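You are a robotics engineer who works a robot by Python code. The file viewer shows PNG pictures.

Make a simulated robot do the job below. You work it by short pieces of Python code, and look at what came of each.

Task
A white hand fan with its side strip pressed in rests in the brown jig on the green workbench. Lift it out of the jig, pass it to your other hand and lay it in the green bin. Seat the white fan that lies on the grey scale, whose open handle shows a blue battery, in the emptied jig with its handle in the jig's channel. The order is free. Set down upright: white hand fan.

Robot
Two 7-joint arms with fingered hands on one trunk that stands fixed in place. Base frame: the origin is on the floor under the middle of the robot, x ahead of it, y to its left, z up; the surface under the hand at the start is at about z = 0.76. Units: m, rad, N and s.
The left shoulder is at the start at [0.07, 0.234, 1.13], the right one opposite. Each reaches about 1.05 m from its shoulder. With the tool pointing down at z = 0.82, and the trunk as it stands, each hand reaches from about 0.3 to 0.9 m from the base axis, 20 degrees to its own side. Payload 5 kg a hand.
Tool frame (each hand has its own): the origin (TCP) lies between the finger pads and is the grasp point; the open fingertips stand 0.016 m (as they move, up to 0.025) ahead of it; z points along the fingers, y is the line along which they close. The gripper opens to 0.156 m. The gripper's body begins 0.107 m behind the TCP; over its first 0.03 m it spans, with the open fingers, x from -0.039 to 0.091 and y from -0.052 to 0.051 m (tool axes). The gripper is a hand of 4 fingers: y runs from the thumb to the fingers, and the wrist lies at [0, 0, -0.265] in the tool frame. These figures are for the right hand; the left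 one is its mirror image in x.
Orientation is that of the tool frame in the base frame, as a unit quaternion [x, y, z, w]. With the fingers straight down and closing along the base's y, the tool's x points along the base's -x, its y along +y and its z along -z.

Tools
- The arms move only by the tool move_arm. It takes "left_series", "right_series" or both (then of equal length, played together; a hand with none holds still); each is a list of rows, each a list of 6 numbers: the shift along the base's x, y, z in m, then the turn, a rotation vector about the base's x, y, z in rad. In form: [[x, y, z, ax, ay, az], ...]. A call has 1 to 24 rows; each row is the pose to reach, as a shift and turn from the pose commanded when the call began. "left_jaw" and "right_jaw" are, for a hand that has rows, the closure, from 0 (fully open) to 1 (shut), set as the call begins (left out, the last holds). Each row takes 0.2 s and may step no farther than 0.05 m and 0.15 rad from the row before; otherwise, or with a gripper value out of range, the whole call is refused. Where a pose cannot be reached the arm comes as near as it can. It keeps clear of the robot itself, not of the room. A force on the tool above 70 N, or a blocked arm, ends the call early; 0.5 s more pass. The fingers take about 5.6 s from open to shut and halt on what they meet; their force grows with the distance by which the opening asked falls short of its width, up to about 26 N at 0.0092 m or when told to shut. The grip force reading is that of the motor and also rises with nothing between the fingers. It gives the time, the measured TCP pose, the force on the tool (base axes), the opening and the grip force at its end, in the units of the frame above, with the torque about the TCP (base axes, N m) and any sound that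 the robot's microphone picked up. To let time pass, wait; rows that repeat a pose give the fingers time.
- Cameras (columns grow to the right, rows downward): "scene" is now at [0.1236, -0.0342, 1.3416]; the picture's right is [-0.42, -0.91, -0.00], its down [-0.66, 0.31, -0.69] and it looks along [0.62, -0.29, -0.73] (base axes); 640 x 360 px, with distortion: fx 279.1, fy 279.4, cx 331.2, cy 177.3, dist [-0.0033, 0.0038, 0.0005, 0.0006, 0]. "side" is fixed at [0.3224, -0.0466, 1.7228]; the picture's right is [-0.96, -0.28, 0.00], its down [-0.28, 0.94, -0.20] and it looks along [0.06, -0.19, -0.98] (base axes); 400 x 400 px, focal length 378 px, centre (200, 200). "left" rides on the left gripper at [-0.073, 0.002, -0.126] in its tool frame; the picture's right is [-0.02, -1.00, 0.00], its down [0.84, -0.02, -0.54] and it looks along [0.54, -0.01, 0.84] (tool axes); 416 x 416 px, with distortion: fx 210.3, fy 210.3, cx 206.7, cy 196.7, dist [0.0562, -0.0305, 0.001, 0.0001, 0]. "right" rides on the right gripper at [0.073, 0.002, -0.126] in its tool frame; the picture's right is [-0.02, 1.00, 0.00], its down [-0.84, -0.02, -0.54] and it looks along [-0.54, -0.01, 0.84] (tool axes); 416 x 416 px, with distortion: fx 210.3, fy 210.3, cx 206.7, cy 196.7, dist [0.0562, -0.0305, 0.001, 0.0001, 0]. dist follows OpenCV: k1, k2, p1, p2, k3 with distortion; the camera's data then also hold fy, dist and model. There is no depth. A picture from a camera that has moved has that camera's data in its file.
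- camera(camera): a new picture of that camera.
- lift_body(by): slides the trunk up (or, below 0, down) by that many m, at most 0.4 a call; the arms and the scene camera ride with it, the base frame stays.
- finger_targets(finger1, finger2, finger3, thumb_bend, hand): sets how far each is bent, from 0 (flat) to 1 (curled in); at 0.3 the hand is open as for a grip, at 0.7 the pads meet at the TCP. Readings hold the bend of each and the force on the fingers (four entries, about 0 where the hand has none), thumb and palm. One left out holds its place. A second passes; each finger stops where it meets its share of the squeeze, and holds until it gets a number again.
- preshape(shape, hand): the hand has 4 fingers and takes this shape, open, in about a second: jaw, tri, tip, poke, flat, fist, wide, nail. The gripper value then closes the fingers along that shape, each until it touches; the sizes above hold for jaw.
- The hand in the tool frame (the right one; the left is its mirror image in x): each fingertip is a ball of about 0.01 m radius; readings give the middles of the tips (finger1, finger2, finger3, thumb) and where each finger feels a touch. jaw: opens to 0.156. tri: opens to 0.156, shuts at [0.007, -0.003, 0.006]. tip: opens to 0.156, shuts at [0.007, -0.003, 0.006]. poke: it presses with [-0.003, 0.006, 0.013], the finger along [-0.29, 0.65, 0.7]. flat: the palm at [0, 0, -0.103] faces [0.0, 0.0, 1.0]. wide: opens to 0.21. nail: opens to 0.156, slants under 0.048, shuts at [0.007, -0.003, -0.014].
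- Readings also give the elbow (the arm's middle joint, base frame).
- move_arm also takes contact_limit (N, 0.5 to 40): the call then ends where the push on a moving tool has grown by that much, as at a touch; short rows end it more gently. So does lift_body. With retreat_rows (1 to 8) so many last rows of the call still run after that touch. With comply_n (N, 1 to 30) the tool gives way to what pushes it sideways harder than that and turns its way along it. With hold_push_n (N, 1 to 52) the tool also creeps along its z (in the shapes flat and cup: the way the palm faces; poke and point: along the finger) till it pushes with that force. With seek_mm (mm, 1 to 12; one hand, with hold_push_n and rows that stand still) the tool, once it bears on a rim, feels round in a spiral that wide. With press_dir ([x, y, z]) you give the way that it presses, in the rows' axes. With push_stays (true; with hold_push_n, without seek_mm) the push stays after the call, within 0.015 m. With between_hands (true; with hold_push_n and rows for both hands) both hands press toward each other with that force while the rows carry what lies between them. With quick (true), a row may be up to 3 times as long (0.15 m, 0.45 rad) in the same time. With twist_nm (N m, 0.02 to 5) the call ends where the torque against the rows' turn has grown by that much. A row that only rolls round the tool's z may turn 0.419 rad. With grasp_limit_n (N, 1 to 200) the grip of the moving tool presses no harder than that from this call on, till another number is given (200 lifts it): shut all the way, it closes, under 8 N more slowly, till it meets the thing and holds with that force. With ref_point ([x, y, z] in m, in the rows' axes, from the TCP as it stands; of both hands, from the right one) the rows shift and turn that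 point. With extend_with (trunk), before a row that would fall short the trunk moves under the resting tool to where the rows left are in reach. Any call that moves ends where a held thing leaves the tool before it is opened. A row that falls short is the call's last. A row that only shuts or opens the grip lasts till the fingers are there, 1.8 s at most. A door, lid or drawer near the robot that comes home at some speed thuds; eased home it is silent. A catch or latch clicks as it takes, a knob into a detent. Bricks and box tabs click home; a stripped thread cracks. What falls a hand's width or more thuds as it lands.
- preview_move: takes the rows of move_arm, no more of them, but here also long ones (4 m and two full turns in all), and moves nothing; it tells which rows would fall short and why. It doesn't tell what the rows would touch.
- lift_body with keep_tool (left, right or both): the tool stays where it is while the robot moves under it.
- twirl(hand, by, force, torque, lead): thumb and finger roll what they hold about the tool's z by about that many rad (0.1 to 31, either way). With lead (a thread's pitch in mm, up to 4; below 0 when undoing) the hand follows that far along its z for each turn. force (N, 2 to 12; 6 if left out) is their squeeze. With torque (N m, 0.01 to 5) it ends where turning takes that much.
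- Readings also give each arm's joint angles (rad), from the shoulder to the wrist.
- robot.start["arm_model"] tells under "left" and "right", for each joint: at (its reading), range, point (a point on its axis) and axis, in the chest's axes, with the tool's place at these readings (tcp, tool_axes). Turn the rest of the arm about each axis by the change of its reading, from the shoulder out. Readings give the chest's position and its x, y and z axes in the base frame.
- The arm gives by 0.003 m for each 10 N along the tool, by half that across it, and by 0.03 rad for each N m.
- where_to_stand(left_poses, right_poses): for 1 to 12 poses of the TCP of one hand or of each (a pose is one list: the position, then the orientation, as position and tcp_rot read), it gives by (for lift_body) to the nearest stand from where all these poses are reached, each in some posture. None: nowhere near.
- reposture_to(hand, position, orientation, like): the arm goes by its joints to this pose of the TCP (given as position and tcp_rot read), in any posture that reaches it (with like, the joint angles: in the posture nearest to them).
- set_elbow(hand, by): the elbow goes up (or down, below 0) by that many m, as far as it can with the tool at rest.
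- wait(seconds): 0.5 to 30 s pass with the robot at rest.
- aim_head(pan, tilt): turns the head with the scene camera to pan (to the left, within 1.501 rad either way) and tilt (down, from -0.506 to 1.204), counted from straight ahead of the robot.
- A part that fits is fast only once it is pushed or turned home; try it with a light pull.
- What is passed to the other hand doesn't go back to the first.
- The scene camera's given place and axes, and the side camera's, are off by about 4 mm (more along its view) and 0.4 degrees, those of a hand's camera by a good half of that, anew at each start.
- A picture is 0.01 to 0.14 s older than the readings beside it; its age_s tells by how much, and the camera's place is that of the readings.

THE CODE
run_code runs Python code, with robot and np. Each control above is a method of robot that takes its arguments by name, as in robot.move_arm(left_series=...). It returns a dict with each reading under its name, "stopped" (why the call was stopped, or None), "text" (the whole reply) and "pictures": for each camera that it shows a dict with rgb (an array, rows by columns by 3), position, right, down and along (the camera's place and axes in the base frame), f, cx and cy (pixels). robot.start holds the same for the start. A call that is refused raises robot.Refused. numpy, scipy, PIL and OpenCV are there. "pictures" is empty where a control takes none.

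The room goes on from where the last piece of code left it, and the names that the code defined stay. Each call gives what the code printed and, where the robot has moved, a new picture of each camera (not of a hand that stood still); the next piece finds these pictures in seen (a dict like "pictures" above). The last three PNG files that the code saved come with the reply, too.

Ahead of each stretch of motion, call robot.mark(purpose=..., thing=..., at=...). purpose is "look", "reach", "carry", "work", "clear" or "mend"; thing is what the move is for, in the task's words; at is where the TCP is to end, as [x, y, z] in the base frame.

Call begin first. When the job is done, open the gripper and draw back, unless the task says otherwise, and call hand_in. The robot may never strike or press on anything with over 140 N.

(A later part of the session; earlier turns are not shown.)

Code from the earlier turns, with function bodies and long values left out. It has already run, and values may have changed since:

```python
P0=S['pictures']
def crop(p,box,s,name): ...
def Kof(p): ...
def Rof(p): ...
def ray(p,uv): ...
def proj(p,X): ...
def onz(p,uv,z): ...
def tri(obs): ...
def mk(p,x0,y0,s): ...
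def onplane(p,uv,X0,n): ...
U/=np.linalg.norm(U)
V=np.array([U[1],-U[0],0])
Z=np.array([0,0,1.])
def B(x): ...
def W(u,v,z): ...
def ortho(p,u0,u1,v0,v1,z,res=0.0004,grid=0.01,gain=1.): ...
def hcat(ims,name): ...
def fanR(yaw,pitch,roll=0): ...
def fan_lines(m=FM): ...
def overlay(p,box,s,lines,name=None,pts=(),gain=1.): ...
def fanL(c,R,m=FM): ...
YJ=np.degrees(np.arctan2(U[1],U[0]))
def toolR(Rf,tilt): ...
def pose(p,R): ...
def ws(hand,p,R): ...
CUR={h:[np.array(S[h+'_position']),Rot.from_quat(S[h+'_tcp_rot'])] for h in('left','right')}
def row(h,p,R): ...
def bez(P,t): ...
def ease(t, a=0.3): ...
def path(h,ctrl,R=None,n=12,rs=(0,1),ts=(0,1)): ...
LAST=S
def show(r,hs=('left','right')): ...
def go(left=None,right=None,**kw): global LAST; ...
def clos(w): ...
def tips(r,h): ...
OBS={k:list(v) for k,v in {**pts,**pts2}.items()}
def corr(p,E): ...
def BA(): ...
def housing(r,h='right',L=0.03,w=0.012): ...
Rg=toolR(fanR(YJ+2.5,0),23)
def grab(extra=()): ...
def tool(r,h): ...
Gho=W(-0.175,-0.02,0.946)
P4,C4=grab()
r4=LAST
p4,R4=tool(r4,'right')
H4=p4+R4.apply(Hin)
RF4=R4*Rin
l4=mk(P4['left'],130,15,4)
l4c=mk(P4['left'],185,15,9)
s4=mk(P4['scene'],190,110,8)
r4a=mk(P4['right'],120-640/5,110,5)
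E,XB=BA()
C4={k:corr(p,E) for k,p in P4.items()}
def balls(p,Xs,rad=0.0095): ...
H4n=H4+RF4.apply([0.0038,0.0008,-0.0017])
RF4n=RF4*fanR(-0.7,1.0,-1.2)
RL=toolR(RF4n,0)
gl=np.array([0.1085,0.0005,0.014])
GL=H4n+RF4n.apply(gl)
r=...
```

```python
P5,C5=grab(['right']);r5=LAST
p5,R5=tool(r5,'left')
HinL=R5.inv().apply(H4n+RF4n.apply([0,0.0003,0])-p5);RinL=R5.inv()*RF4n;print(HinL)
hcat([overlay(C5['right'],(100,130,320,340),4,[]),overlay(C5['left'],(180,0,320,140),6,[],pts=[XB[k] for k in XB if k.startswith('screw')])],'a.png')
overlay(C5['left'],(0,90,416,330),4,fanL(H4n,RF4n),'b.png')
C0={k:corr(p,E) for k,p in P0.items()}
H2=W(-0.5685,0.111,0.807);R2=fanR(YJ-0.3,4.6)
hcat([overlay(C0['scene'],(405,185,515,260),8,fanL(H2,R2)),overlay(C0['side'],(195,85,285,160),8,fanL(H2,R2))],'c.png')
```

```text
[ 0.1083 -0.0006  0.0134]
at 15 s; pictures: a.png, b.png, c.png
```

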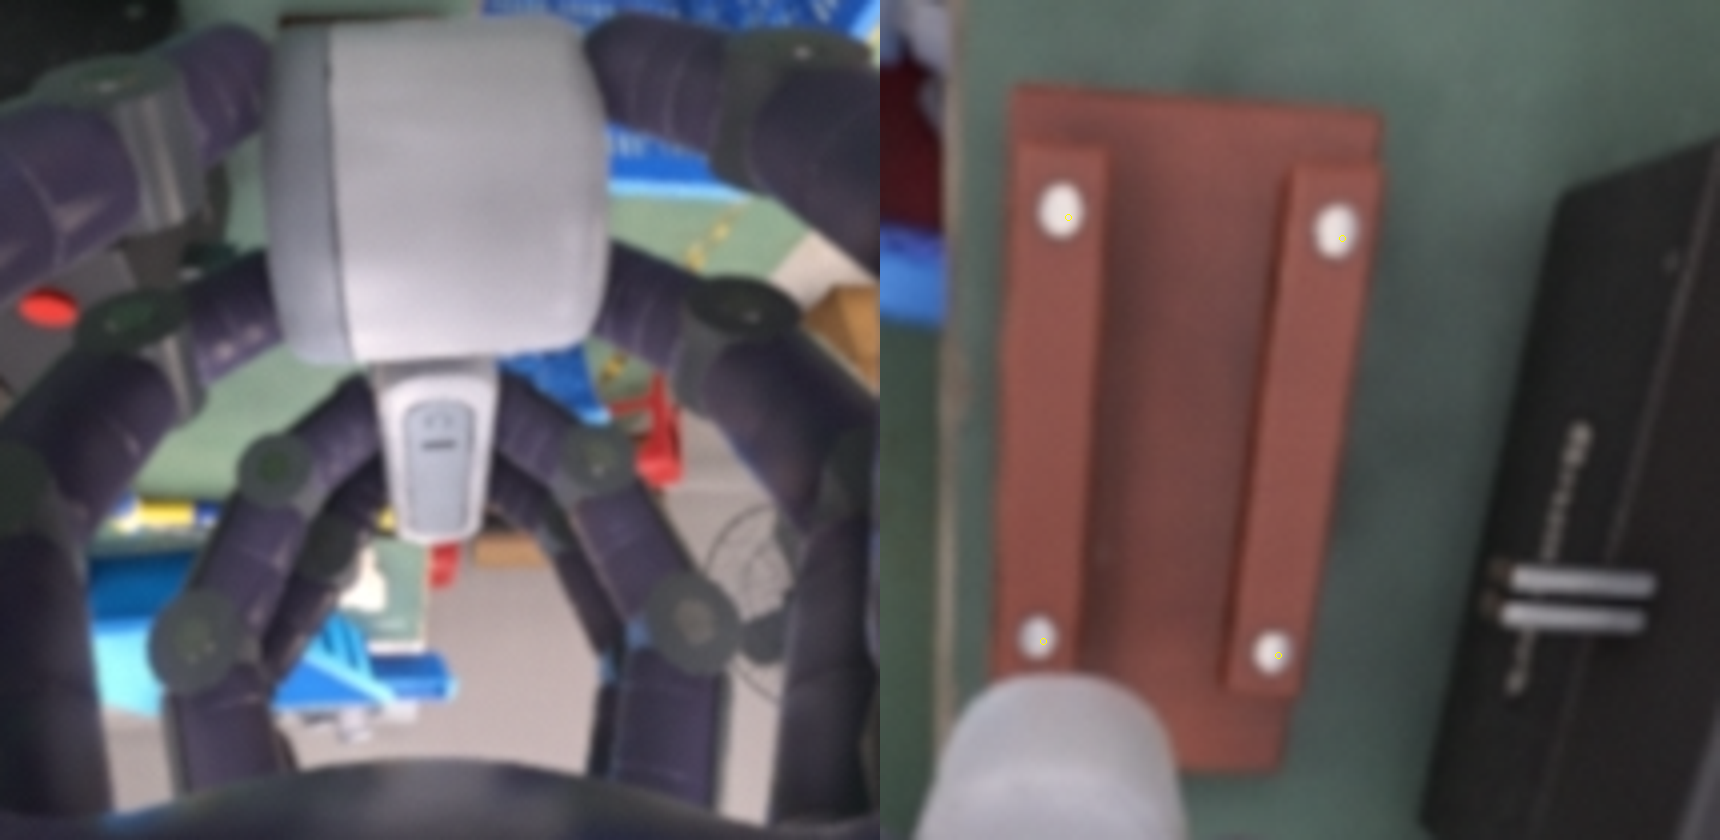

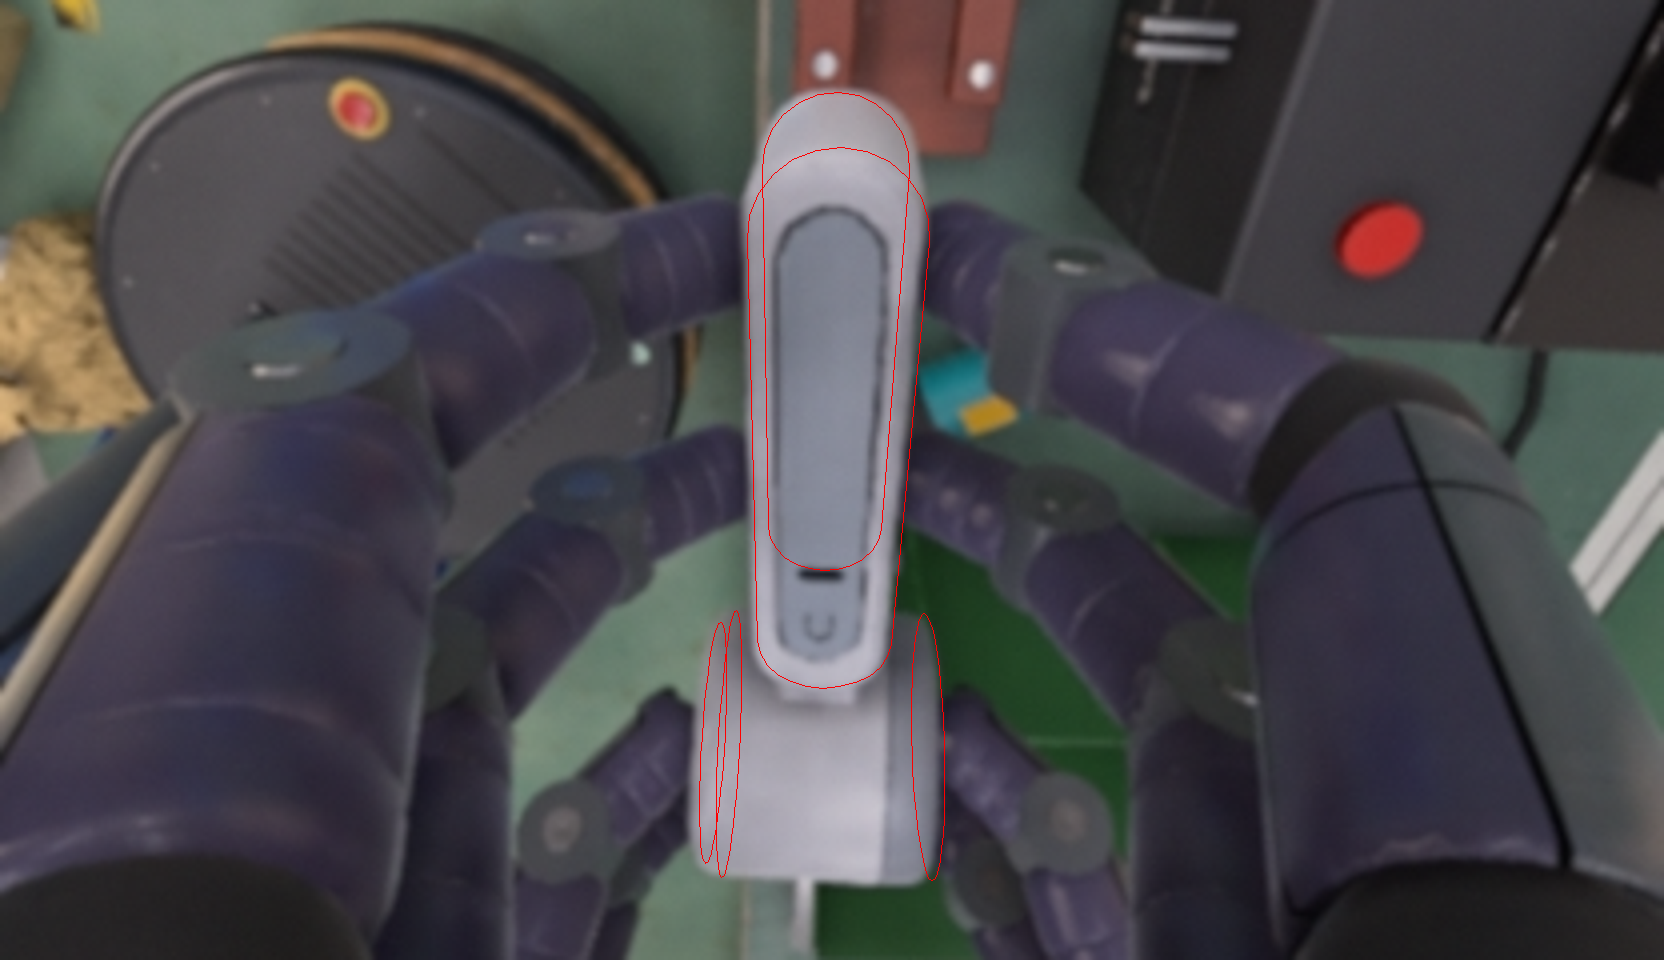

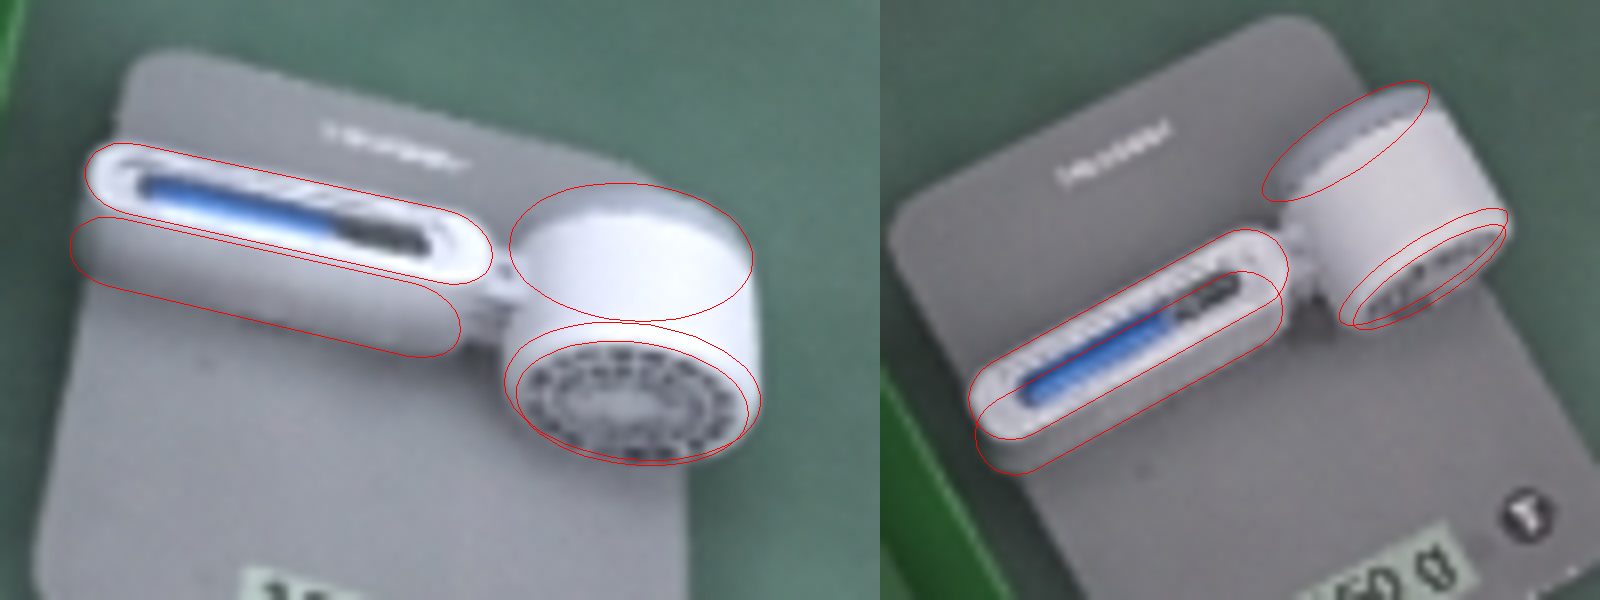

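```python
r5a=mk(C5['right'],100,130,4)
for name,uv in[('outer a',(151,647)),('pip a',(200,645)),('pip b',(689,622)),('outer b',(737,622))]:
    Xw=onplane(*r5a(*uv),p5+R5.apply([0.033,0,0]),R5.apply([1,0,0]));print(name,R5.inv().apply(Xw-p5))
zt=Rg.apply([0,0,1])
robot.mark(purpose='clear',thing='white hand fan',at=list(map(float,Gho)))
r=go(right=[(Gho,Rg)],right_jaw=clos(0.074));show(r,['left'])
Rg2=toolR(R2,21.5);zt2=Rg2.apply([0,0,1]);G2=H2-0.012*zt2;pre2=G2-0.07*zt2
if not r['stopped'] and r['right_width']>0.068 and r['left_width']>0.02:
    pl=path('right',[Gho-0.09*zt,W(-0.45,0.10,1.0),pre2-0.12*zt2,pre2],Rg2,n=19,rs=(0.2,0.9))
    print([B(p).round(3).tolist() for p,_ in pl])
    pv=robot.preview_move(right_series=[row('right',*x) for x in pl])['text'];print(pv)
    if pv.startswith('every row'):
        robot.mark(purpose='reach',thing='white fan on the grey scale',at=list(map(float,pre2)))
        r=go(right=pl);show(r,['left'])
```

```text
outer a [ 0.033  -0.0643 -0.0487]
pip a [ 0.033  -0.0539 -0.0487]
pip b [ 0.033   0.0517 -0.0476]
outer b [ 0.033   0.0619 -0.0478]
t 16.5 stopped: None {}
right bench [-0.1763 -0.0199  0.9475] {'position': [0.479, -0.1215, 0.9475], 'tcp_rot': [-0.396, 0.896, 0.082, 0.184], 'wrist_force': [0.0, 0.1, 0.1], 'mean force': [-0.4, 0.21, -0.03], 'ft_torque': [0.01, -0.02, -0.03], 'width': 0.0732, 'grasp_force': 0.2, 'bend': [0.51, 0.51, 0.51, 0.51], 'finger forces': [0.1, 0.1, 0.1, 0.0, 0.0, 0.0], 'fingertips': [[0.0219, 0.0464, 0.0065], [-0.0218, 0.046, 0.0051], [-0.0212, -0.0464, 0.0061], [0.0225, -0.0464, 0.0059]], 'joint angles': [-0.414, 2.07, 0.504, 2.257, -1.199, 0.916, 1.606], 'elbow': [0.1679, -0.5342, 1.2857]}
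t 16.5 stopped: None {}
left bench [-0.0611 -0.0256  0.9505] {'position': [0.5562, -0.0358, 0.9505], 'tcp_rot': [-0.4, 0.916, -0.002, 0.013], 'wrist_force': [0.6, 0.5, -0.2], 'mean force': [0.48, -0.31, 0.12], 'ft_torque': [0.07, -0.06, -0.03], 'width': 0.0235, 'grasp_force': 22.3, 'bend': [0.65, 0.65, 0.65, 0.64], 'finger forces': [20.6, 18.9, 18.8, 0.0, 20.8, 0.0], 'fingertips': [[-0.022, 0.019, 0.0056], [0.022, 0.0199, 0.0048], [0.0222, -0.0197, 0.0064], [-0.022, -0.0209, 0.0058]], 'touch': [[-0.0217, 0.0126, 0.0047], [0.0225, 0.0127, 0.0054], [0.0221, -0.0144, 0.006], [-0.0225, -0.0141, 0.0061]], 'joint angles': [1.63, 0.443, -1.449, 1.562, -1.543, 1.712, 0.374], 'elbow': [0.4035, 0.3558, 1.1511]}
[[-0.176, -0.02, 0.949], [-0.182, -0.019, 0.958], [-0.194, -0.015, 0.969], [-0.214, -0.008, 0.98], [-0.242, 0.002, 0.989], [-0.276, 0.015, 0.995], [-0.313, 0.028, 0.999], [-0.35, 0.041, 1.0], [-0.386, 0.054, 0.999], [-0.424, 0.065, 0.997], [-0.461, 0.077, 0.993], [-0.498, 0.087, 0.986], [-0.534, 0.096, 0.975], [-0.567, 0.104, 0.959], [-0.588, 0.109, 0.938], [-0.596, 0.11, 0.916], [-0.595, 0.111, 0.899], [-0.593, 0.111, 0.889], [-0.592, 0.111, 0.885]]
every row is in reach
right fingertips at the last pose, as now bent (base frame): [[0.231, -0.489, 0.874], [0.261, -0.459, 0.887], [0.326, -0.525, 0.887], [0.296, -0.554, 0.874]]
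t 20.7 stopped: None {}
right bench [-0.5952  0.1104  0.8854] {'position': [0.2758, -0.5103, 0.8854], 'tcp_rot': [-0.376, 0.915, 0.057, 0.136], 'wrist_force': [0.8, 0.2, -0.3], 'ft_torque': [-0.03, 0.02, 0.0], 'width': 0.0736, 'grasp_force': 0.1, 'bend': [0.51, 0.51, 0.51, 0.51], 'finger forces': [0.1, 0.1, 0.0, 0.0, 0.1, 0.1], 'fingertips': [[0.0219, 0.0464, 0.0065], [-0.0218, 0.046, 0.0051], [-0.0212, -0.0464, 0.0061], [0.0225, -0.0464, 0.0059]], 'joint angles': [-0.923, 0.585, 1.346, 2.196, -1.649, 1.866, 0.513], 'elbow': [-0.143, -0.4555, 0.9574]}
t 20.7 stopped: None {}
left bench [-0.0612 -0.0256  0.9505] {'position': [0.5562, -0.0359, 0.9505], 'tcp_rot': [-0.4, 0.916, -0.002, 0.013], 'wrist_force': [0.2, -1.0, 0.4], 'ft_torque': [0.08, -0.07, 0.0], 'width': 0.0235, 'grasp_force': 21.9, 'bend': [0.65, 0.65, 0.65, 0.64], 'finger forces': [20.7, 18.8, 18.8, 0.0, 20.8, 0.0], 'fingertips': [[-0.022, 0.019, 0.0056], [0.022, 0.0199, 0.0048], [0.0222, -0.0197, 0.0064], [-0.022, -0.0209, 0.0058]], 'touch': [[-0.0222, 0.0133, 0.0049], [0.0229, 0.0129, 0.0053], [0.0217, -0.0143, 0.0065], [-0.0218, -0.014, 0.0059]], 'joint angles': [1.63, 0.443, -1.449, 1.562, -1.543, 1.712, 0.374], 'elbow': [0.4035, 0.3558, 1.1511]}
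at 21 s; pictures: scene, right, side
```

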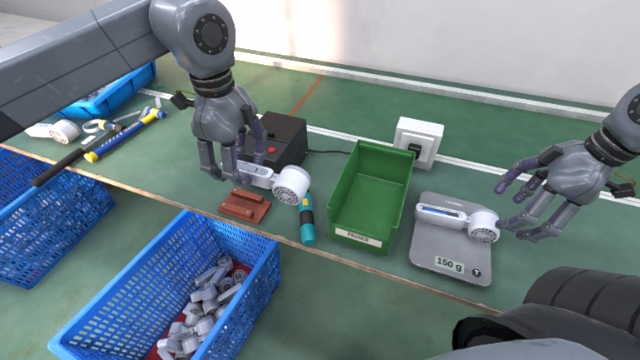

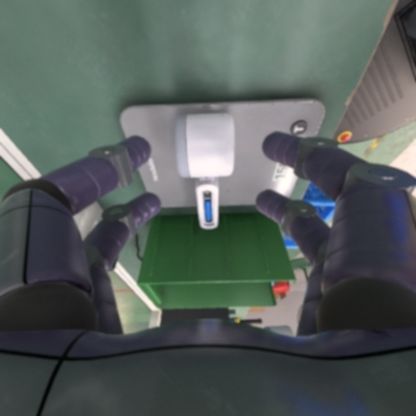

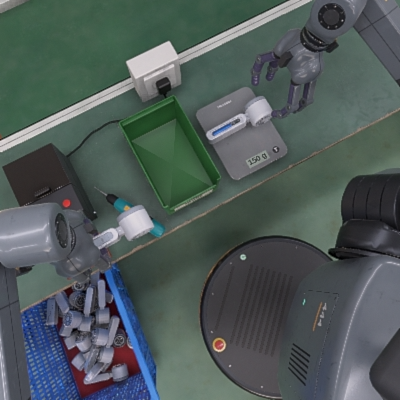

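```python
P6,C6=grab(['left']);r6=LAST
p6,R6=tool(r6,'left');H6=p6+R6.apply(HinL);RF6=R6*RinL
overlay(C6['right'],(110,90,335,330),5,fanL(H2,R2),'a.png',pts=[XB[k] for k in XB if k.startswith('bin') or k in('T','logo')],gain=1.2)
hcat([overlay(C6['scene'],(205,140,325,220),8,fanL(H6,RF6)),overlay(C6['side'],(75,190,165,270),8,fanL(H6,RF6))],'b.png')
overlay(C6['left'],(140,90,300,360),4,fanL(H6,RF6),'c.png')
```

```text
at 21 s; pictures: a.png, b.png, c.png
```

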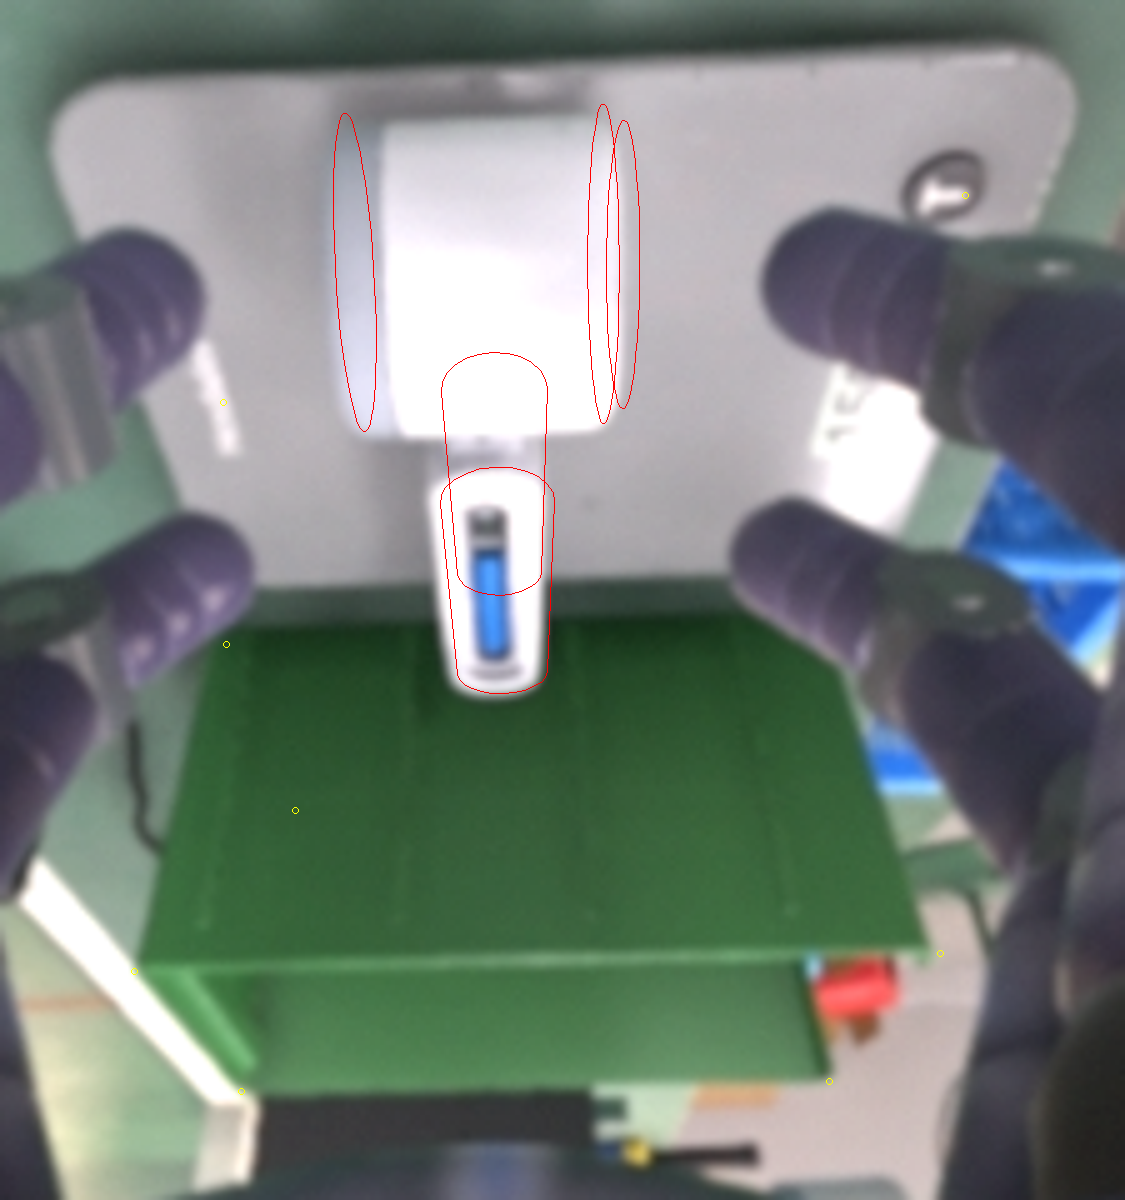

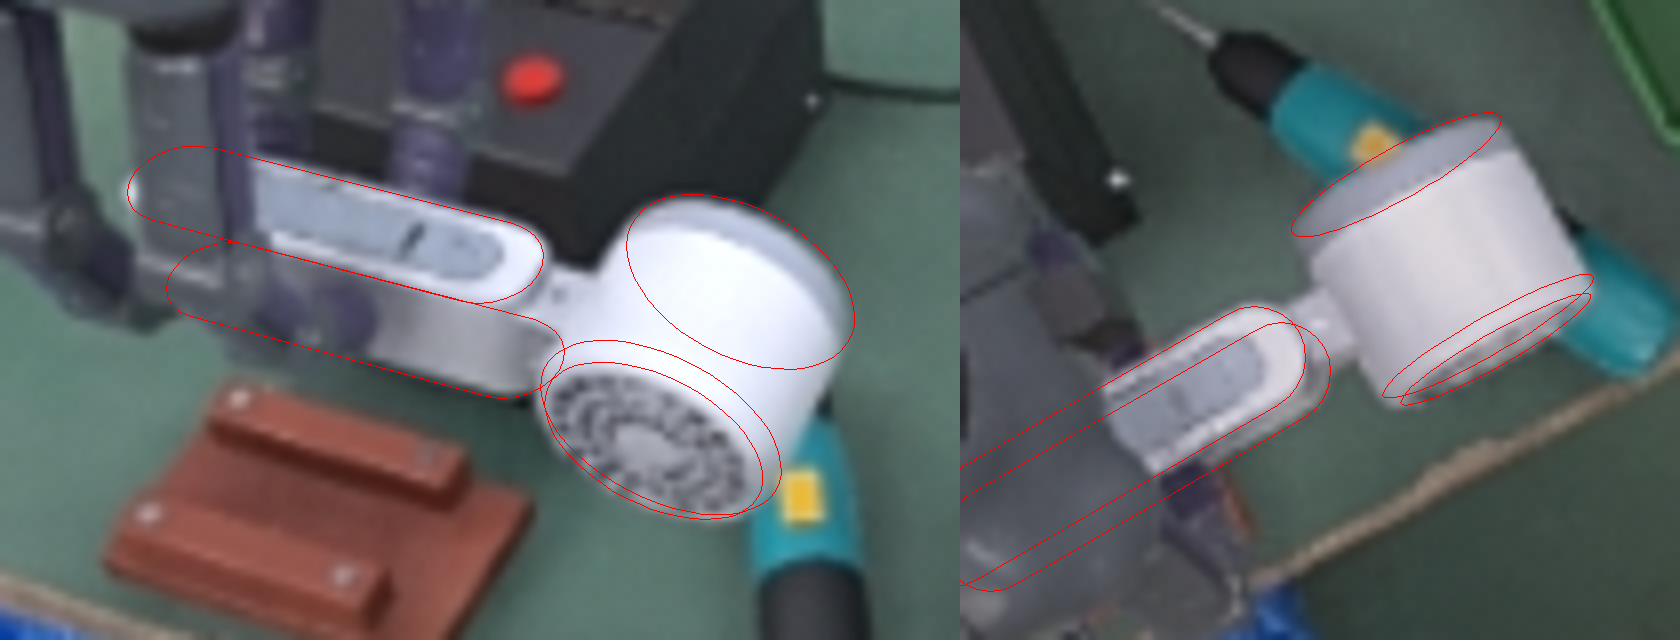

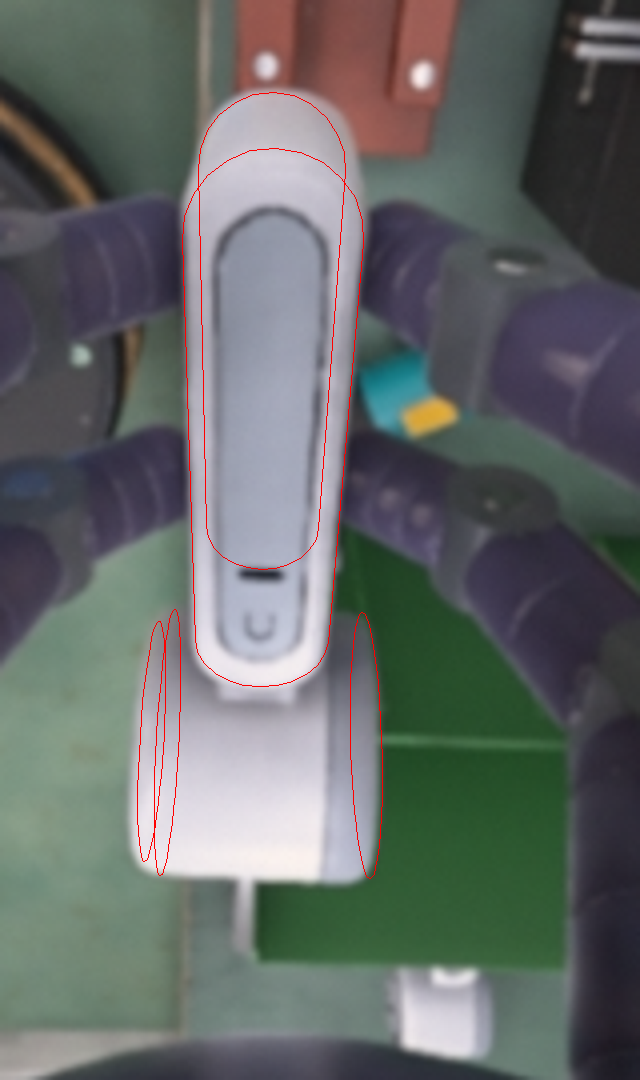

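```python
r6a=mk(P6['right'],110,90,5);l5=mk(P5['left'],180-880/6,0,6)
OBS['T'].append(r6a(945,190));OBS['bin far R top'].append(r6a(139,967));OBS['bin near R top'].append(r6a(928,950))
OBS['bin near L top'].append(r6a(830,1082));OBS['bin far L top'].append(r6a(240,1094))
OBS['screw near-tail'].append(l5(1061,210));OBS['screw far-tail'].append(l5(1336,230));OBS['screw near-head'].append(l5(1038,637));OBS['screw far-head'].append(l5(1272,652))
import io,contextlib
with contextlib.redirect_stdout(io.StringIO()): E,XB=BA()
print(E)
for k in XB:
    if k[:3] in('bin','scr','lip','T'): print(k,B(XB[k]))
def sync(h,r=None):
    r=r or LAST; CUR[h]=list(tool(r,h))
def toolfor(Hc,Rf,Hi,Ri):
    R=Rf*Ri.inv();return Hc-R.apply(Hi),R
sync('left')
RFb=fanR(YJ+90-0.3,4.6)
Tb,Rb=toolfor(W(-0.311,0.166,0.915),RFb,HinL,RinL)
pl=path('left',[W(-0.15,0.0,0.975),Tb+0.07*Z,Tb],Rb,n=20,rs=(0,0.85))
for p,R in pl[::2]: print(B(p),B(p+R.apply(HinL)))
pv=robot.preview_move(left_series=[row('left',*x) for x in pl]+[row('left',Tb-0.125*Z,Rb)])['text'];print(pv)
if pv.startswith('every row'):
    robot.mark(purpose='carry',thing='white hand fan',at=list(map(float,Tb-0.12*Z)))
    r=go(left=pl)
```

```text
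{'scene': array([ 0.0006,  0.0011, -0.0018, -0.0051, -0.003 ,  0.0051]), 'side': array([ 0.0011, -0.0012,  0.005 , -0.0027, -0.0018,  0.0019]), 'left': array([ 0.0003, -0.0006,  0.0007,  0.009 , -0.0022,  0.0018]), 'right': array([-0.0018,  0.001 , -0.0011, -0.0008,  0.0007,  0.0062])}
screw near-tail [ 0.0367 -0.0239  0.7879]
screw near-head [-0.0334 -0.0241  0.7878]
screw far-tail [0.0366 0.0262 0.7879]
screw far-head [-0.0338  0.0259  0.7881]
bin far L top [-0.2381  0.2195  0.8819]
bin far R top [-0.384   0.2198  0.8808]
bin near L top [-0.237  -0.011   0.8823]
bin near R top [-0.3822 -0.0098  0.8805]
bin floor far L [-0.2445  0.2091  0.7679]
bin floor far R [-0.3768  0.2138  0.7628]
lip L [-0.2464 -0.0076  0.8216]
lip R [-0.3722 -0.01    0.8248]
T [-0.5636  0.0083  0.7754]
[-0.0628 -0.0251  0.9509] [-0.1706 -0.019   0.9353]
[-0.0756 -0.0213  0.9542] [-0.1824 -0.0044  0.9393]
[-0.1013 -0.0135  0.9599] [-0.2027  0.0247  0.9464]
[-0.1385 -0.0016  0.966 ] [-0.227   0.0612  0.9546]
[-0.1775  0.0112  0.9699] [-0.2473  0.0946  0.9606]
[-0.2166  0.0243  0.9706] [-0.263   0.1228  0.9633]
[-0.2554  0.0375  0.9667] [-0.2769  0.1444  0.9609]
[-0.2906  0.0497  0.9542] [-0.2959  0.1586  0.9493]
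[-0.3083  0.0559  0.9348] [-0.3081  0.165   0.93  ]
[-0.3112  0.0569  0.9214] [-0.311   0.166   0.9167]
every row is in reach
left fingertips at the last pose, as now bent (base frame): [[0.41, -0.27, 0.788], [0.44, -0.302, 0.793], [0.468, -0.273, 0.792], [0.438, -0.242, 0.788]]
t 25.0 stopped: None {}
left bench [-0.3127  0.0577  0.9216] {'position': [0.4378, -0.2729, 0.9216], 'tcp_rot': [0.922, -0.385, 0.037, 0.019], 'wrist_force': [-0.1, -0.1, -1.4], 'ft_torque': [0.07, 0.08, 0.02], 'width': 0.0236, 'grasp_force': 21.7, 'bend': [0.65, 0.65, 0.65, 0.64], 'finger forces': [21.6, 18.9, 18.6, 0.0, 21.8, 0.0], 'fingertips': [[-0.022, 0.019, 0.0056], [0.022, 0.0199, 0.0048], [0.0222, -0.0197, 0.0064], [-0.0219, -0.0203, 0.007]], 'touch': [[-0.0225, 0.0134, 0.0048], [0.0219, 0.0128, 0.0048], [0.0223, -0.0143, 0.0052], [-0.0218, -0.0136, 0.0054]], 'joint angles': [1.642, -0.096, -1.504, 1.368, -1.56, 1.576, 2.248], 'elbow': [0.4173, 0.1678, 1.1586]}
at 25 s; pictures: scene, left, side
```

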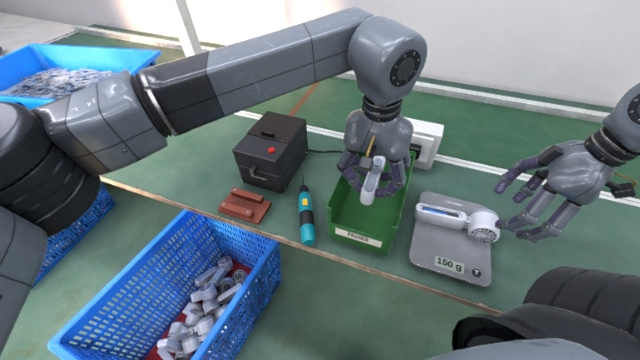

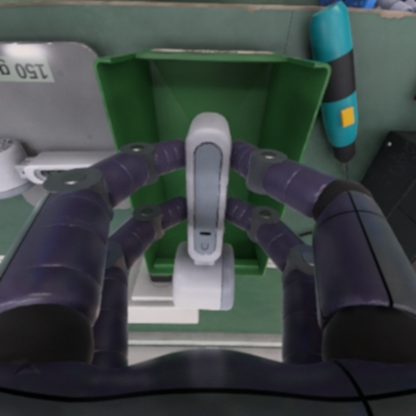

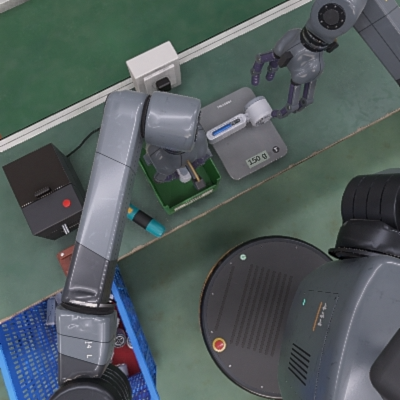

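```python
P7,C7=grab(['right']);r7=LAST
p7,R7=tool(r7,'left');H7=p7+R7.apply(HinL);RF7=R7*RinL
print(B(H7),RF7.as_euler('ZYX',degrees=True)-[YJ,0,0],(R7*toolR(fanR(0,0),0).inv()).as_euler('ZYX',degrees=True)-[YJ,0,0])
overlay(C7['left'],(80,30,350,320),4,fanL(H7,RF7),'a.png',pts=[XB[k] for k in XB if k[:3] in('bin','lip')],gain=1.6)
hcat([ortho(C7[c],-0.40,-0.22,-0.03,0.24,0.8815,res=0.00033,gain=1.6) for c in('left','scene','side')],'b.png')
```

```text
[-0.313   0.1668  0.9173] [89.4306  4.7923  0.0776] [89.5534  4.7527  0.3763]
at 25 s; pictures: a.png, b.png
```

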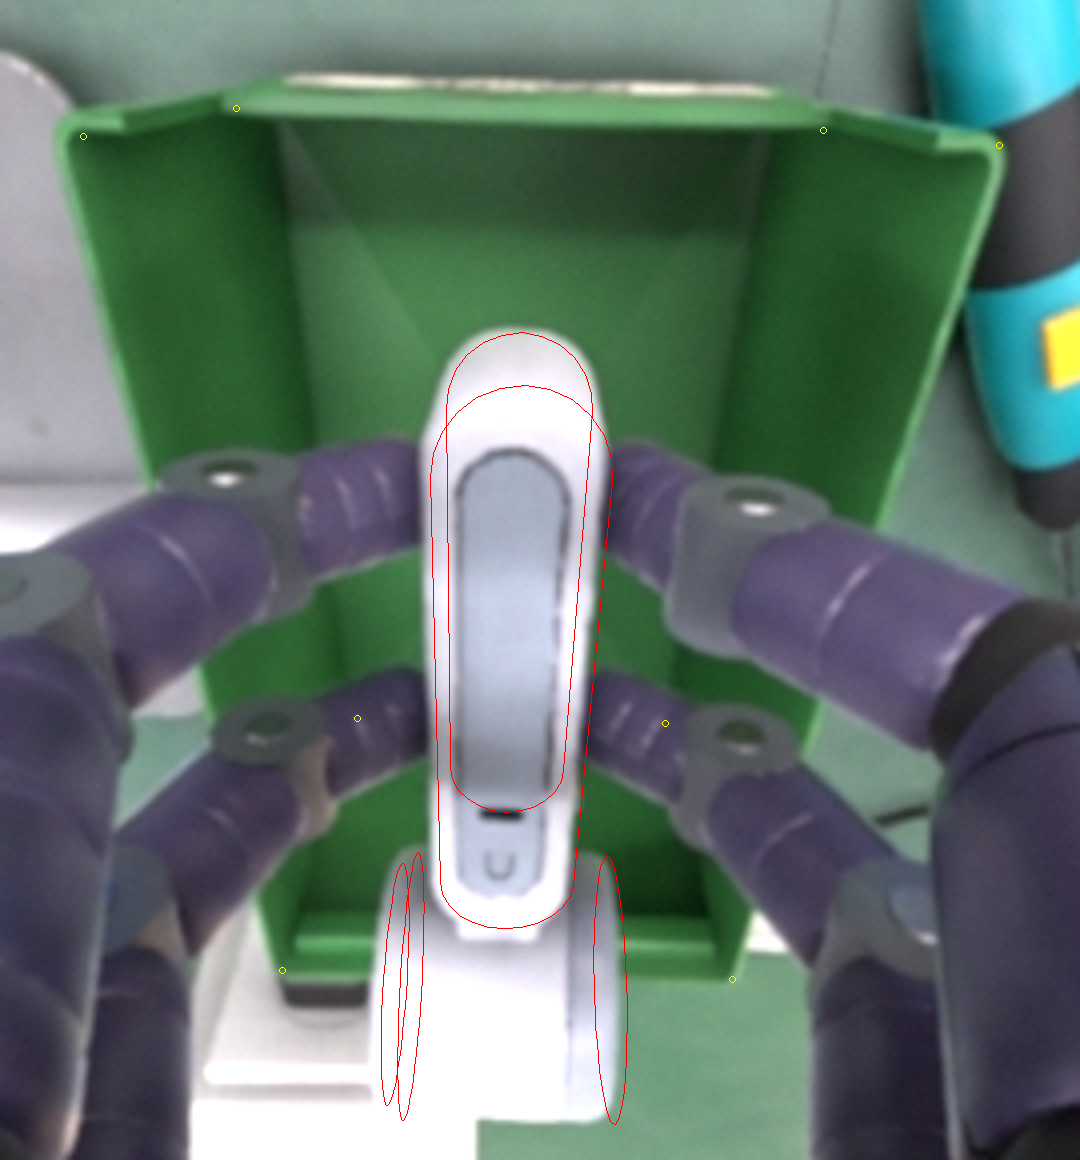

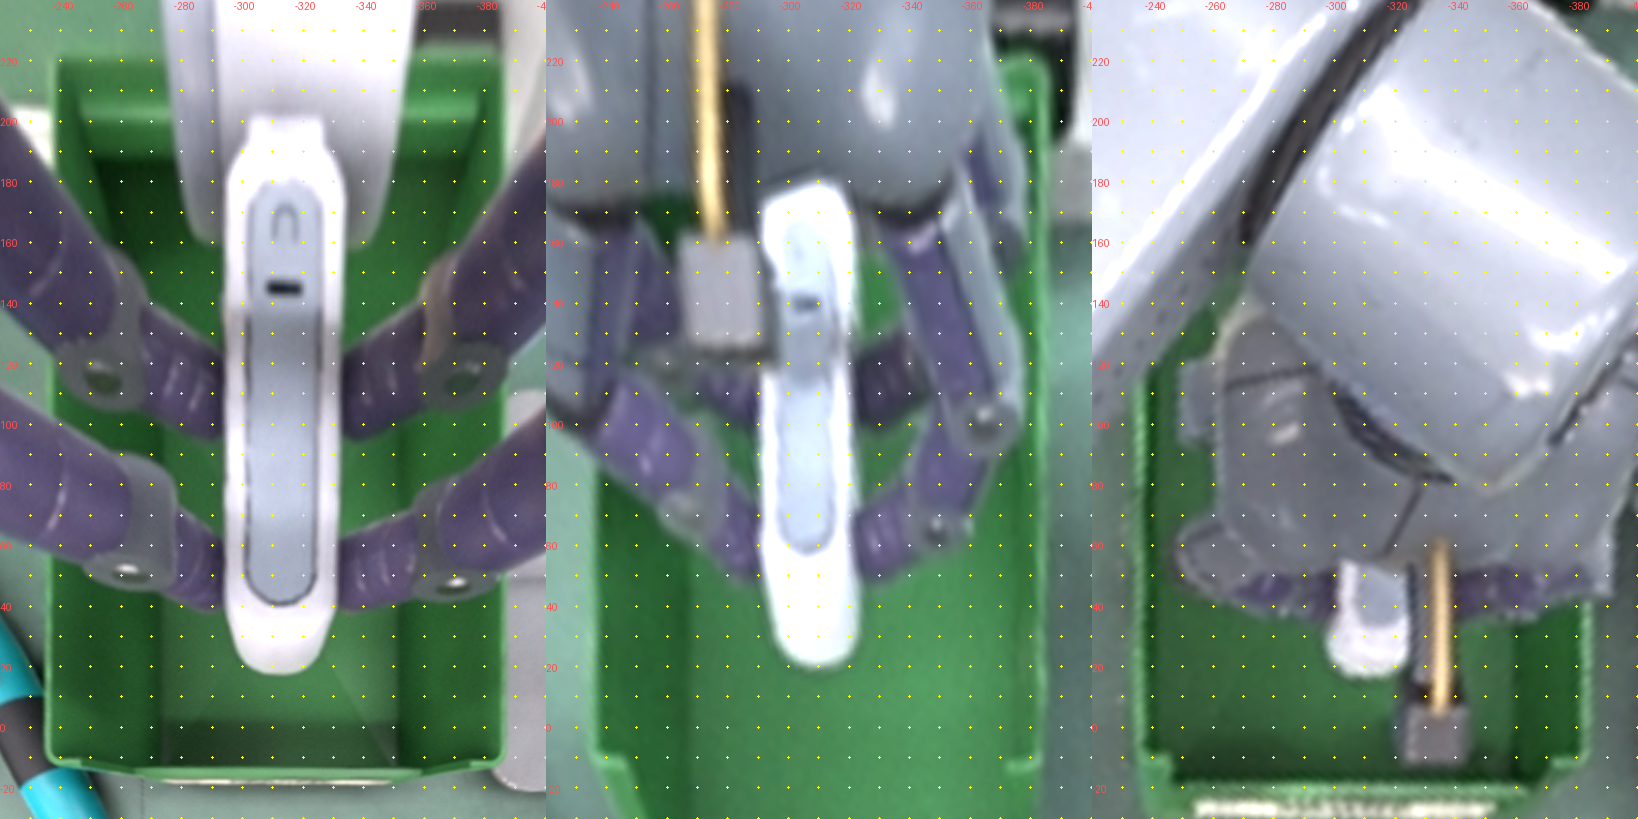

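```python
sync('left')
pL,RLc=CUR['left']
T1=pL+0.002*U-0.001*V+(0.809-H7[2])*Z
robot.mark(purpose='carry',thing='white hand fan',at=list(map(float,T1-0.015*Z)))
r=go(left=path('left',[T1+0.07*Z,T1],n=9))
if not r['stopped']:
    r=go(left=[(T1-0.002*i*Z,RLc) for i in range(1,13)],contact_limit=2.5)
    p8,R8=tool(r,'left');print(B(p8+R8.apply(HinL)))
```

```text
t 27.3 stopped: None {}
left bench [-0.3112  0.0556  0.8119] {'position': [0.4373, -0.2704, 0.8119], 'tcp_rot': [0.922, -0.384, 0.039, 0.017], 'wrist_force': [-0.1, -0.4, -1.7], 'ft_torque': [0.07, 0.05, 0.0], 'width': 0.0236, 'grasp_force': 22.3, 'bend': [0.65, 0.65, 0.65, 0.64], 'finger forces': [21.5, 18.8, 18.4, 0.1, 21.9, 0.0], 'fingertips': [[-0.022, 0.019, 0.0056], [0.022, 0.0199, 0.0048], [0.0222, -0.0197, 0.0064], [-0.0219, -0.0203, 0.007]], 'touch': [[-0.0227, 0.0141, 0.0047], [0.0222, 0.013, 0.005], [0.0219, -0.0146, 0.006], [-0.0226, -0.0139, 0.0059]], 'joint angles': [1.52, -0.091, -1.635, 1.379, -1.66, 1.436, 2.26], 'elbow': [0.4143, 0.1679, 1.1103]}
t 29.8 stopped: stopped in row 10 (left hand): the force on the tool changed by as much as was asked; the commanded pose now lies on the row's line, as far along as the tool got {}
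left bench [-0.3096  0.0574  0.7974] {'position': [0.4397, -0.2705, 0.7974], 'tcp_rot': [0.922, -0.384, 0.04, 0.018], 'wrist_force': [-1.2, -0.8, -0.6], 'ft_torque': [-0.07, 0.0, -0.02], 'width': 0.0236, 'grasp_force': 22.4, 'bend': [0.65, 0.65, 0.65, 0.64], 'finger forces': [21.2, 19.5, 19.1, 0.1, 21.5, 0.0], 'fingertips': [[-0.022, 0.019, 0.0056], [0.022, 0.0199, 0.0048], [0.0222, -0.0197, 0.0064], [-0.0219, -0.0203, 0.007]], 'touch': [[-0.0223, 0.0127, 0.0041], [0.0221, 0.0134, 0.005], [0.0227, -0.0142, 0.0059], [-0.0224, -0.014, 0.006]], 'joint angles': [1.503, -0.091, -1.655, 1.375, -1.677, 1.412, 2.26], 'elbow': [0.4148, 0.1677, 1.1051]}
[-0.3097  0.1665  0.7936]
at 30 s; pictures: scene, left, side
```

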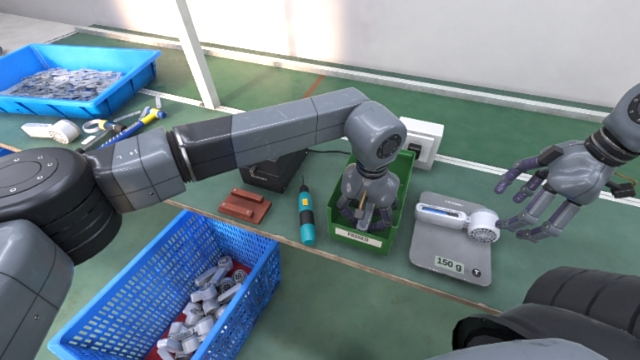

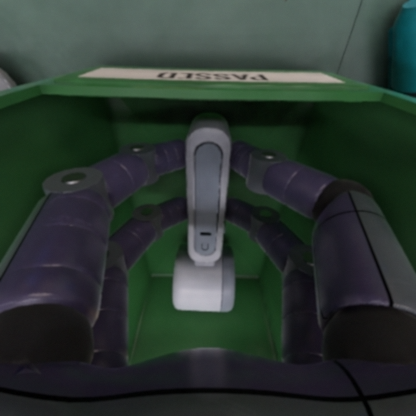

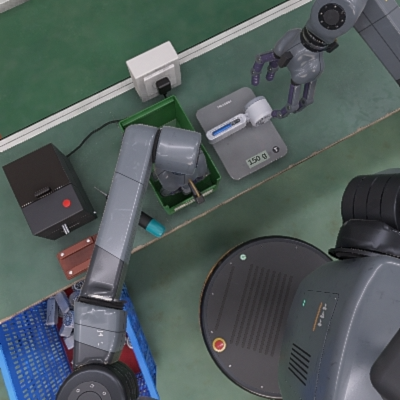

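```python
pL,RLc=CUR['left']
robot.mark(purpose='clear',thing='white hand fan',at=list(map(float,pL)))
r=go(left=[(pL,RLc)]*2,left_jaw=clos(0.036))
```

```text
t 30.9 stopped: None {}
left bench [-0.3097  0.0573  0.7972] {'position': [0.4396, -0.2705, 0.7972], 'tcp_rot': [0.922, -0.384, 0.04, 0.017], 'wrist_force': [-0.8, 0.7, 0.1], 'mean force': [-0.25, -0.09, 0.46], 'ft_torque': [-0.02, 0.02, 0.01], 'width': 0.0361, 'grasp_force': 0.0, 'bend': [0.61, 0.62, 0.61, 0.61], 'finger forces': [0.0, 0.1, 0.0, 0.1, 0.2, 0.1], 'fingertips': [[-0.0217, 0.0274, 0.0055], [0.0213, 0.0262, 0.0064], [0.0214, -0.0275, 0.0063], [-0.0216, -0.0273, 0.0066]], 'joint angles': [1.503, -0.093, -1.655, 1.374, -1.677, 1.414, 2.26], 'elbow': [0.415, 0.1686, 1.1023]}
at 31 s; pictures: scene, left, side
```

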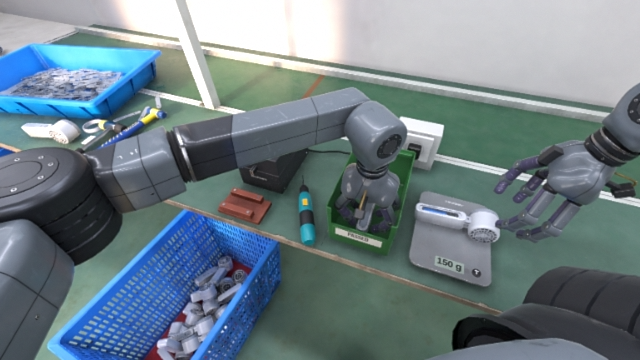

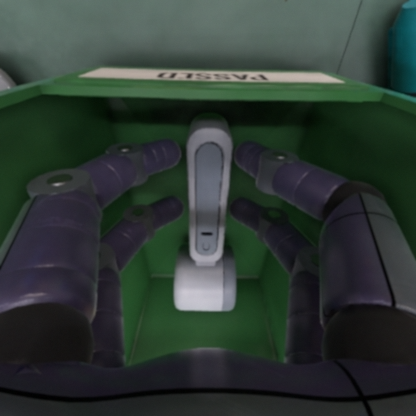

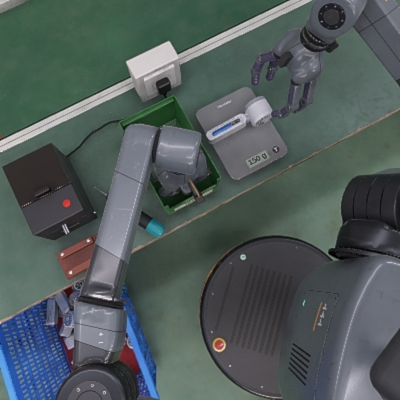

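```python
P8,C8=grab()
pL,RLc=CUR['left']
rest=W(0.11,-0.01,1.0);Rrest=toolR(fanR(YJ,0),0)
robot.mark(purpose='clear',thing='white hand fan',at=list(map(float,rest)))
up=pL-0.001*U+0.125*Z
r=go(left=path('left',[up-0.08*Z,up],n=8))
if not r['stopped']:
    P9,C9=None,None
    pl=path('left',[up+0.08*Z,W(-0.1,0.0,1.0),rest],Rrest,n=20,rs=(0.1,1))
    pv=robot.preview_move(left_series=[row('left',*x) for x in pl])['text'];print(pv)
    if pv.startswith('every row'): r=go(left=pl,left_jaw=clos(0.13))
```

```text
t 32.8 stopped: None {}
left bench [-0.3108  0.0565  0.9216] {'position': [0.4383, -0.2707, 0.9216], 'tcp_rot': [0.922, -0.385, 0.04, 0.018], 'wrist_force': [0.0, 0.4, -1.2], 'ft_torque': [0.0, 0.0, 0.03], 'width': 0.0363, 'grasp_force': 0.1, 'bend': [0.61, 0.61, 0.61, 0.61], 'finger forces': [0.1, 0.0, 0.0, 0.0, 0.1, 0.0], 'fingertips': [[-0.0217, 0.0274, 0.0055], [0.0218, 0.0273, 0.0062], [0.0214, -0.0275, 0.0063], [-0.0216, -0.0273, 0.0066]], 'joint angles': [1.646, -0.089, -1.508, 1.381, -1.562, 1.571, 2.253], 'elbow': [0.4167, 0.1724, 1.1543]}
every row is in reach
left fingertips at the last pose, as now bent (base frame): [[0.684, 0.11, 0.994], [0.653, 0.079, 0.994], [0.691, 0.041, 0.994], [0.722, 0.072, 0.994]]
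t 37.1 stopped: None {}
left bench [ 0.1092 -0.0115  0.9998] {'position': [0.6864, 0.0749, 0.9998], 'tcp_rot': [-0.385, 0.923, 0.0, 0.0], 'wrist_force': [0.0, -0.5, 0.7], 'ft_torque': [0.01, -0.01, 0.03], 'width': 0.1279, 'grasp_force': 0.0, 'bend': [0.37, 0.37, 0.37, 0.38], 'finger forces': [0.0, 0.1, 0.0, 0.0, 0.0, 0.1], 'fingertips': [[-0.0226, 0.0736, 0.0073], [0.0217, 0.0741, 0.0053], [0.0221, -0.075, 0.0064], [-0.0222, -0.0748, 0.0076]], 'joint angles': [1.686, 0.478, -1.428, 1.168, -1.553, 1.792, -0.084], 'elbow': [0.395, 0.3648, 1.1746]}
at 37 s; pictures: scene, left, side
```

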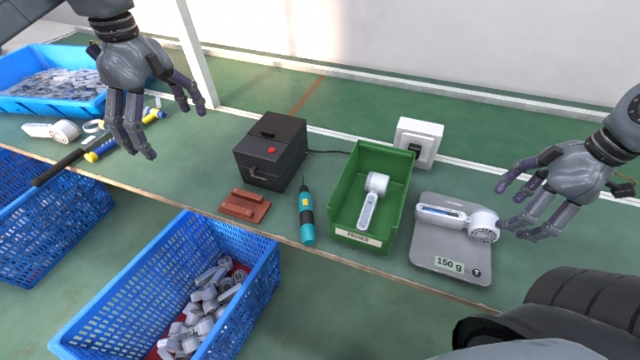

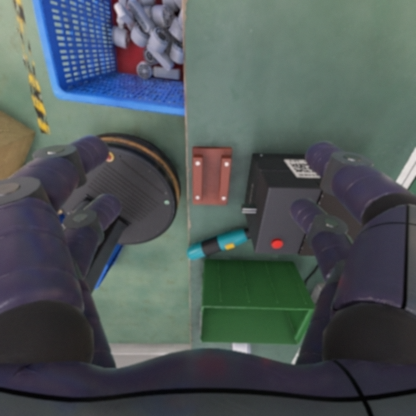

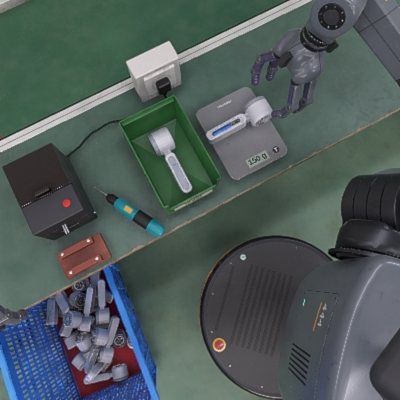

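```python
P9,C9=grab(['right']);r9=LAST
OBS['batt blue end head'].append(r6a(489,548));OBS['fan2 opening head'].append(r6a(487,507));OBS['fan2 opening tail'].append(r6a(494,661))
with contextlib.redirect_stdout(io.StringIO()): E,XB=BA()
print(E)
for k in XB:
    if k[:3] in('fan','scr','bat','T','usb','str','sh4','st4'): print(k,B(XB[k]))
C9={k:corr(p,E) for k,p in P9.items()};C4={k:corr(p,E) for k,p in P4.items()}
H2=W(-0.568,0.1132,0.8065);R2=fanR(YJ+0.1,4.8)
HinR=R4.inv().apply(H4n-p4);RinR=R4.inv()*RF4n;print(HinR,(RinR.inv()*toolR(fanR(0,0),0).inv()).as_euler('ZYX',degrees=True))
hcat([overlay(C9['right'],(150,95,270,245),6,fanL(H2,R2)),overlay(C4['right'],(140,120,280,270),6,fanL(H4n,RF4n))],'a.png')
hcat([overlay(C9['scene'],(405,185,515,260),8,fanL(H2,R2)),overlay(C9['side'],(195,85,285,160),8,fanL(H2,R2))],'b.png')
overlay(C9['left'],(170,130,270,230),9,[],'c.png',pts=[XB[k] for k in XB if k.startswith('screw')])
```

```text
{'scene': array([ 0.0007,  0.001 , -0.0019, -0.0051, -0.0031,  0.005 ]), 'side': array([ 0.0011, -0.0012,  0.0048, -0.0025, -0.0018,  0.0013]), 'left': array([ 0.0002, -0.0006,  0.0007,  0.009 , -0.0021,  0.0018]), 'right': array([-0.0017,  0.001 , -0.0011, -0.0009,  0.0006,  0.0062])}
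screw near-tail [ 0.0367 -0.0239  0.788 ]
screw near-head [-0.0335 -0.0241  0.7878]
screw far-tail [0.0366 0.0261 0.7879]
screw far-head [-0.0338  0.0259  0.7881]
usb [-0.0165  0.0002  0.8115]
strip tail [ 0.0531 -0.0026  0.814 ]
strip head [-0.04    0.0012  0.8099]
T [-0.5637  0.0084  0.7756]
batt blue end head [-0.4864  0.113   0.8113]
fan2 opening tail [-0.4303  0.1131  0.8095]
fan2 opening head [-0.5104  0.1125  0.8178]
fan2 top tail [-0.4158  0.1127  0.8098]
fan2 top head [-0.5264  0.1124  0.8192]
usb4 [-0.0977 -0.0238  0.9562]
sh4 [-0.1212 -0.023   0.9559]
st4 [-0.0285 -0.0253  0.9576]
[-0.0019  0.      0.0142] [  0.2725 -21.9029   1.2947]
at 37 s; pictures: a.png, b.png, c.png
```

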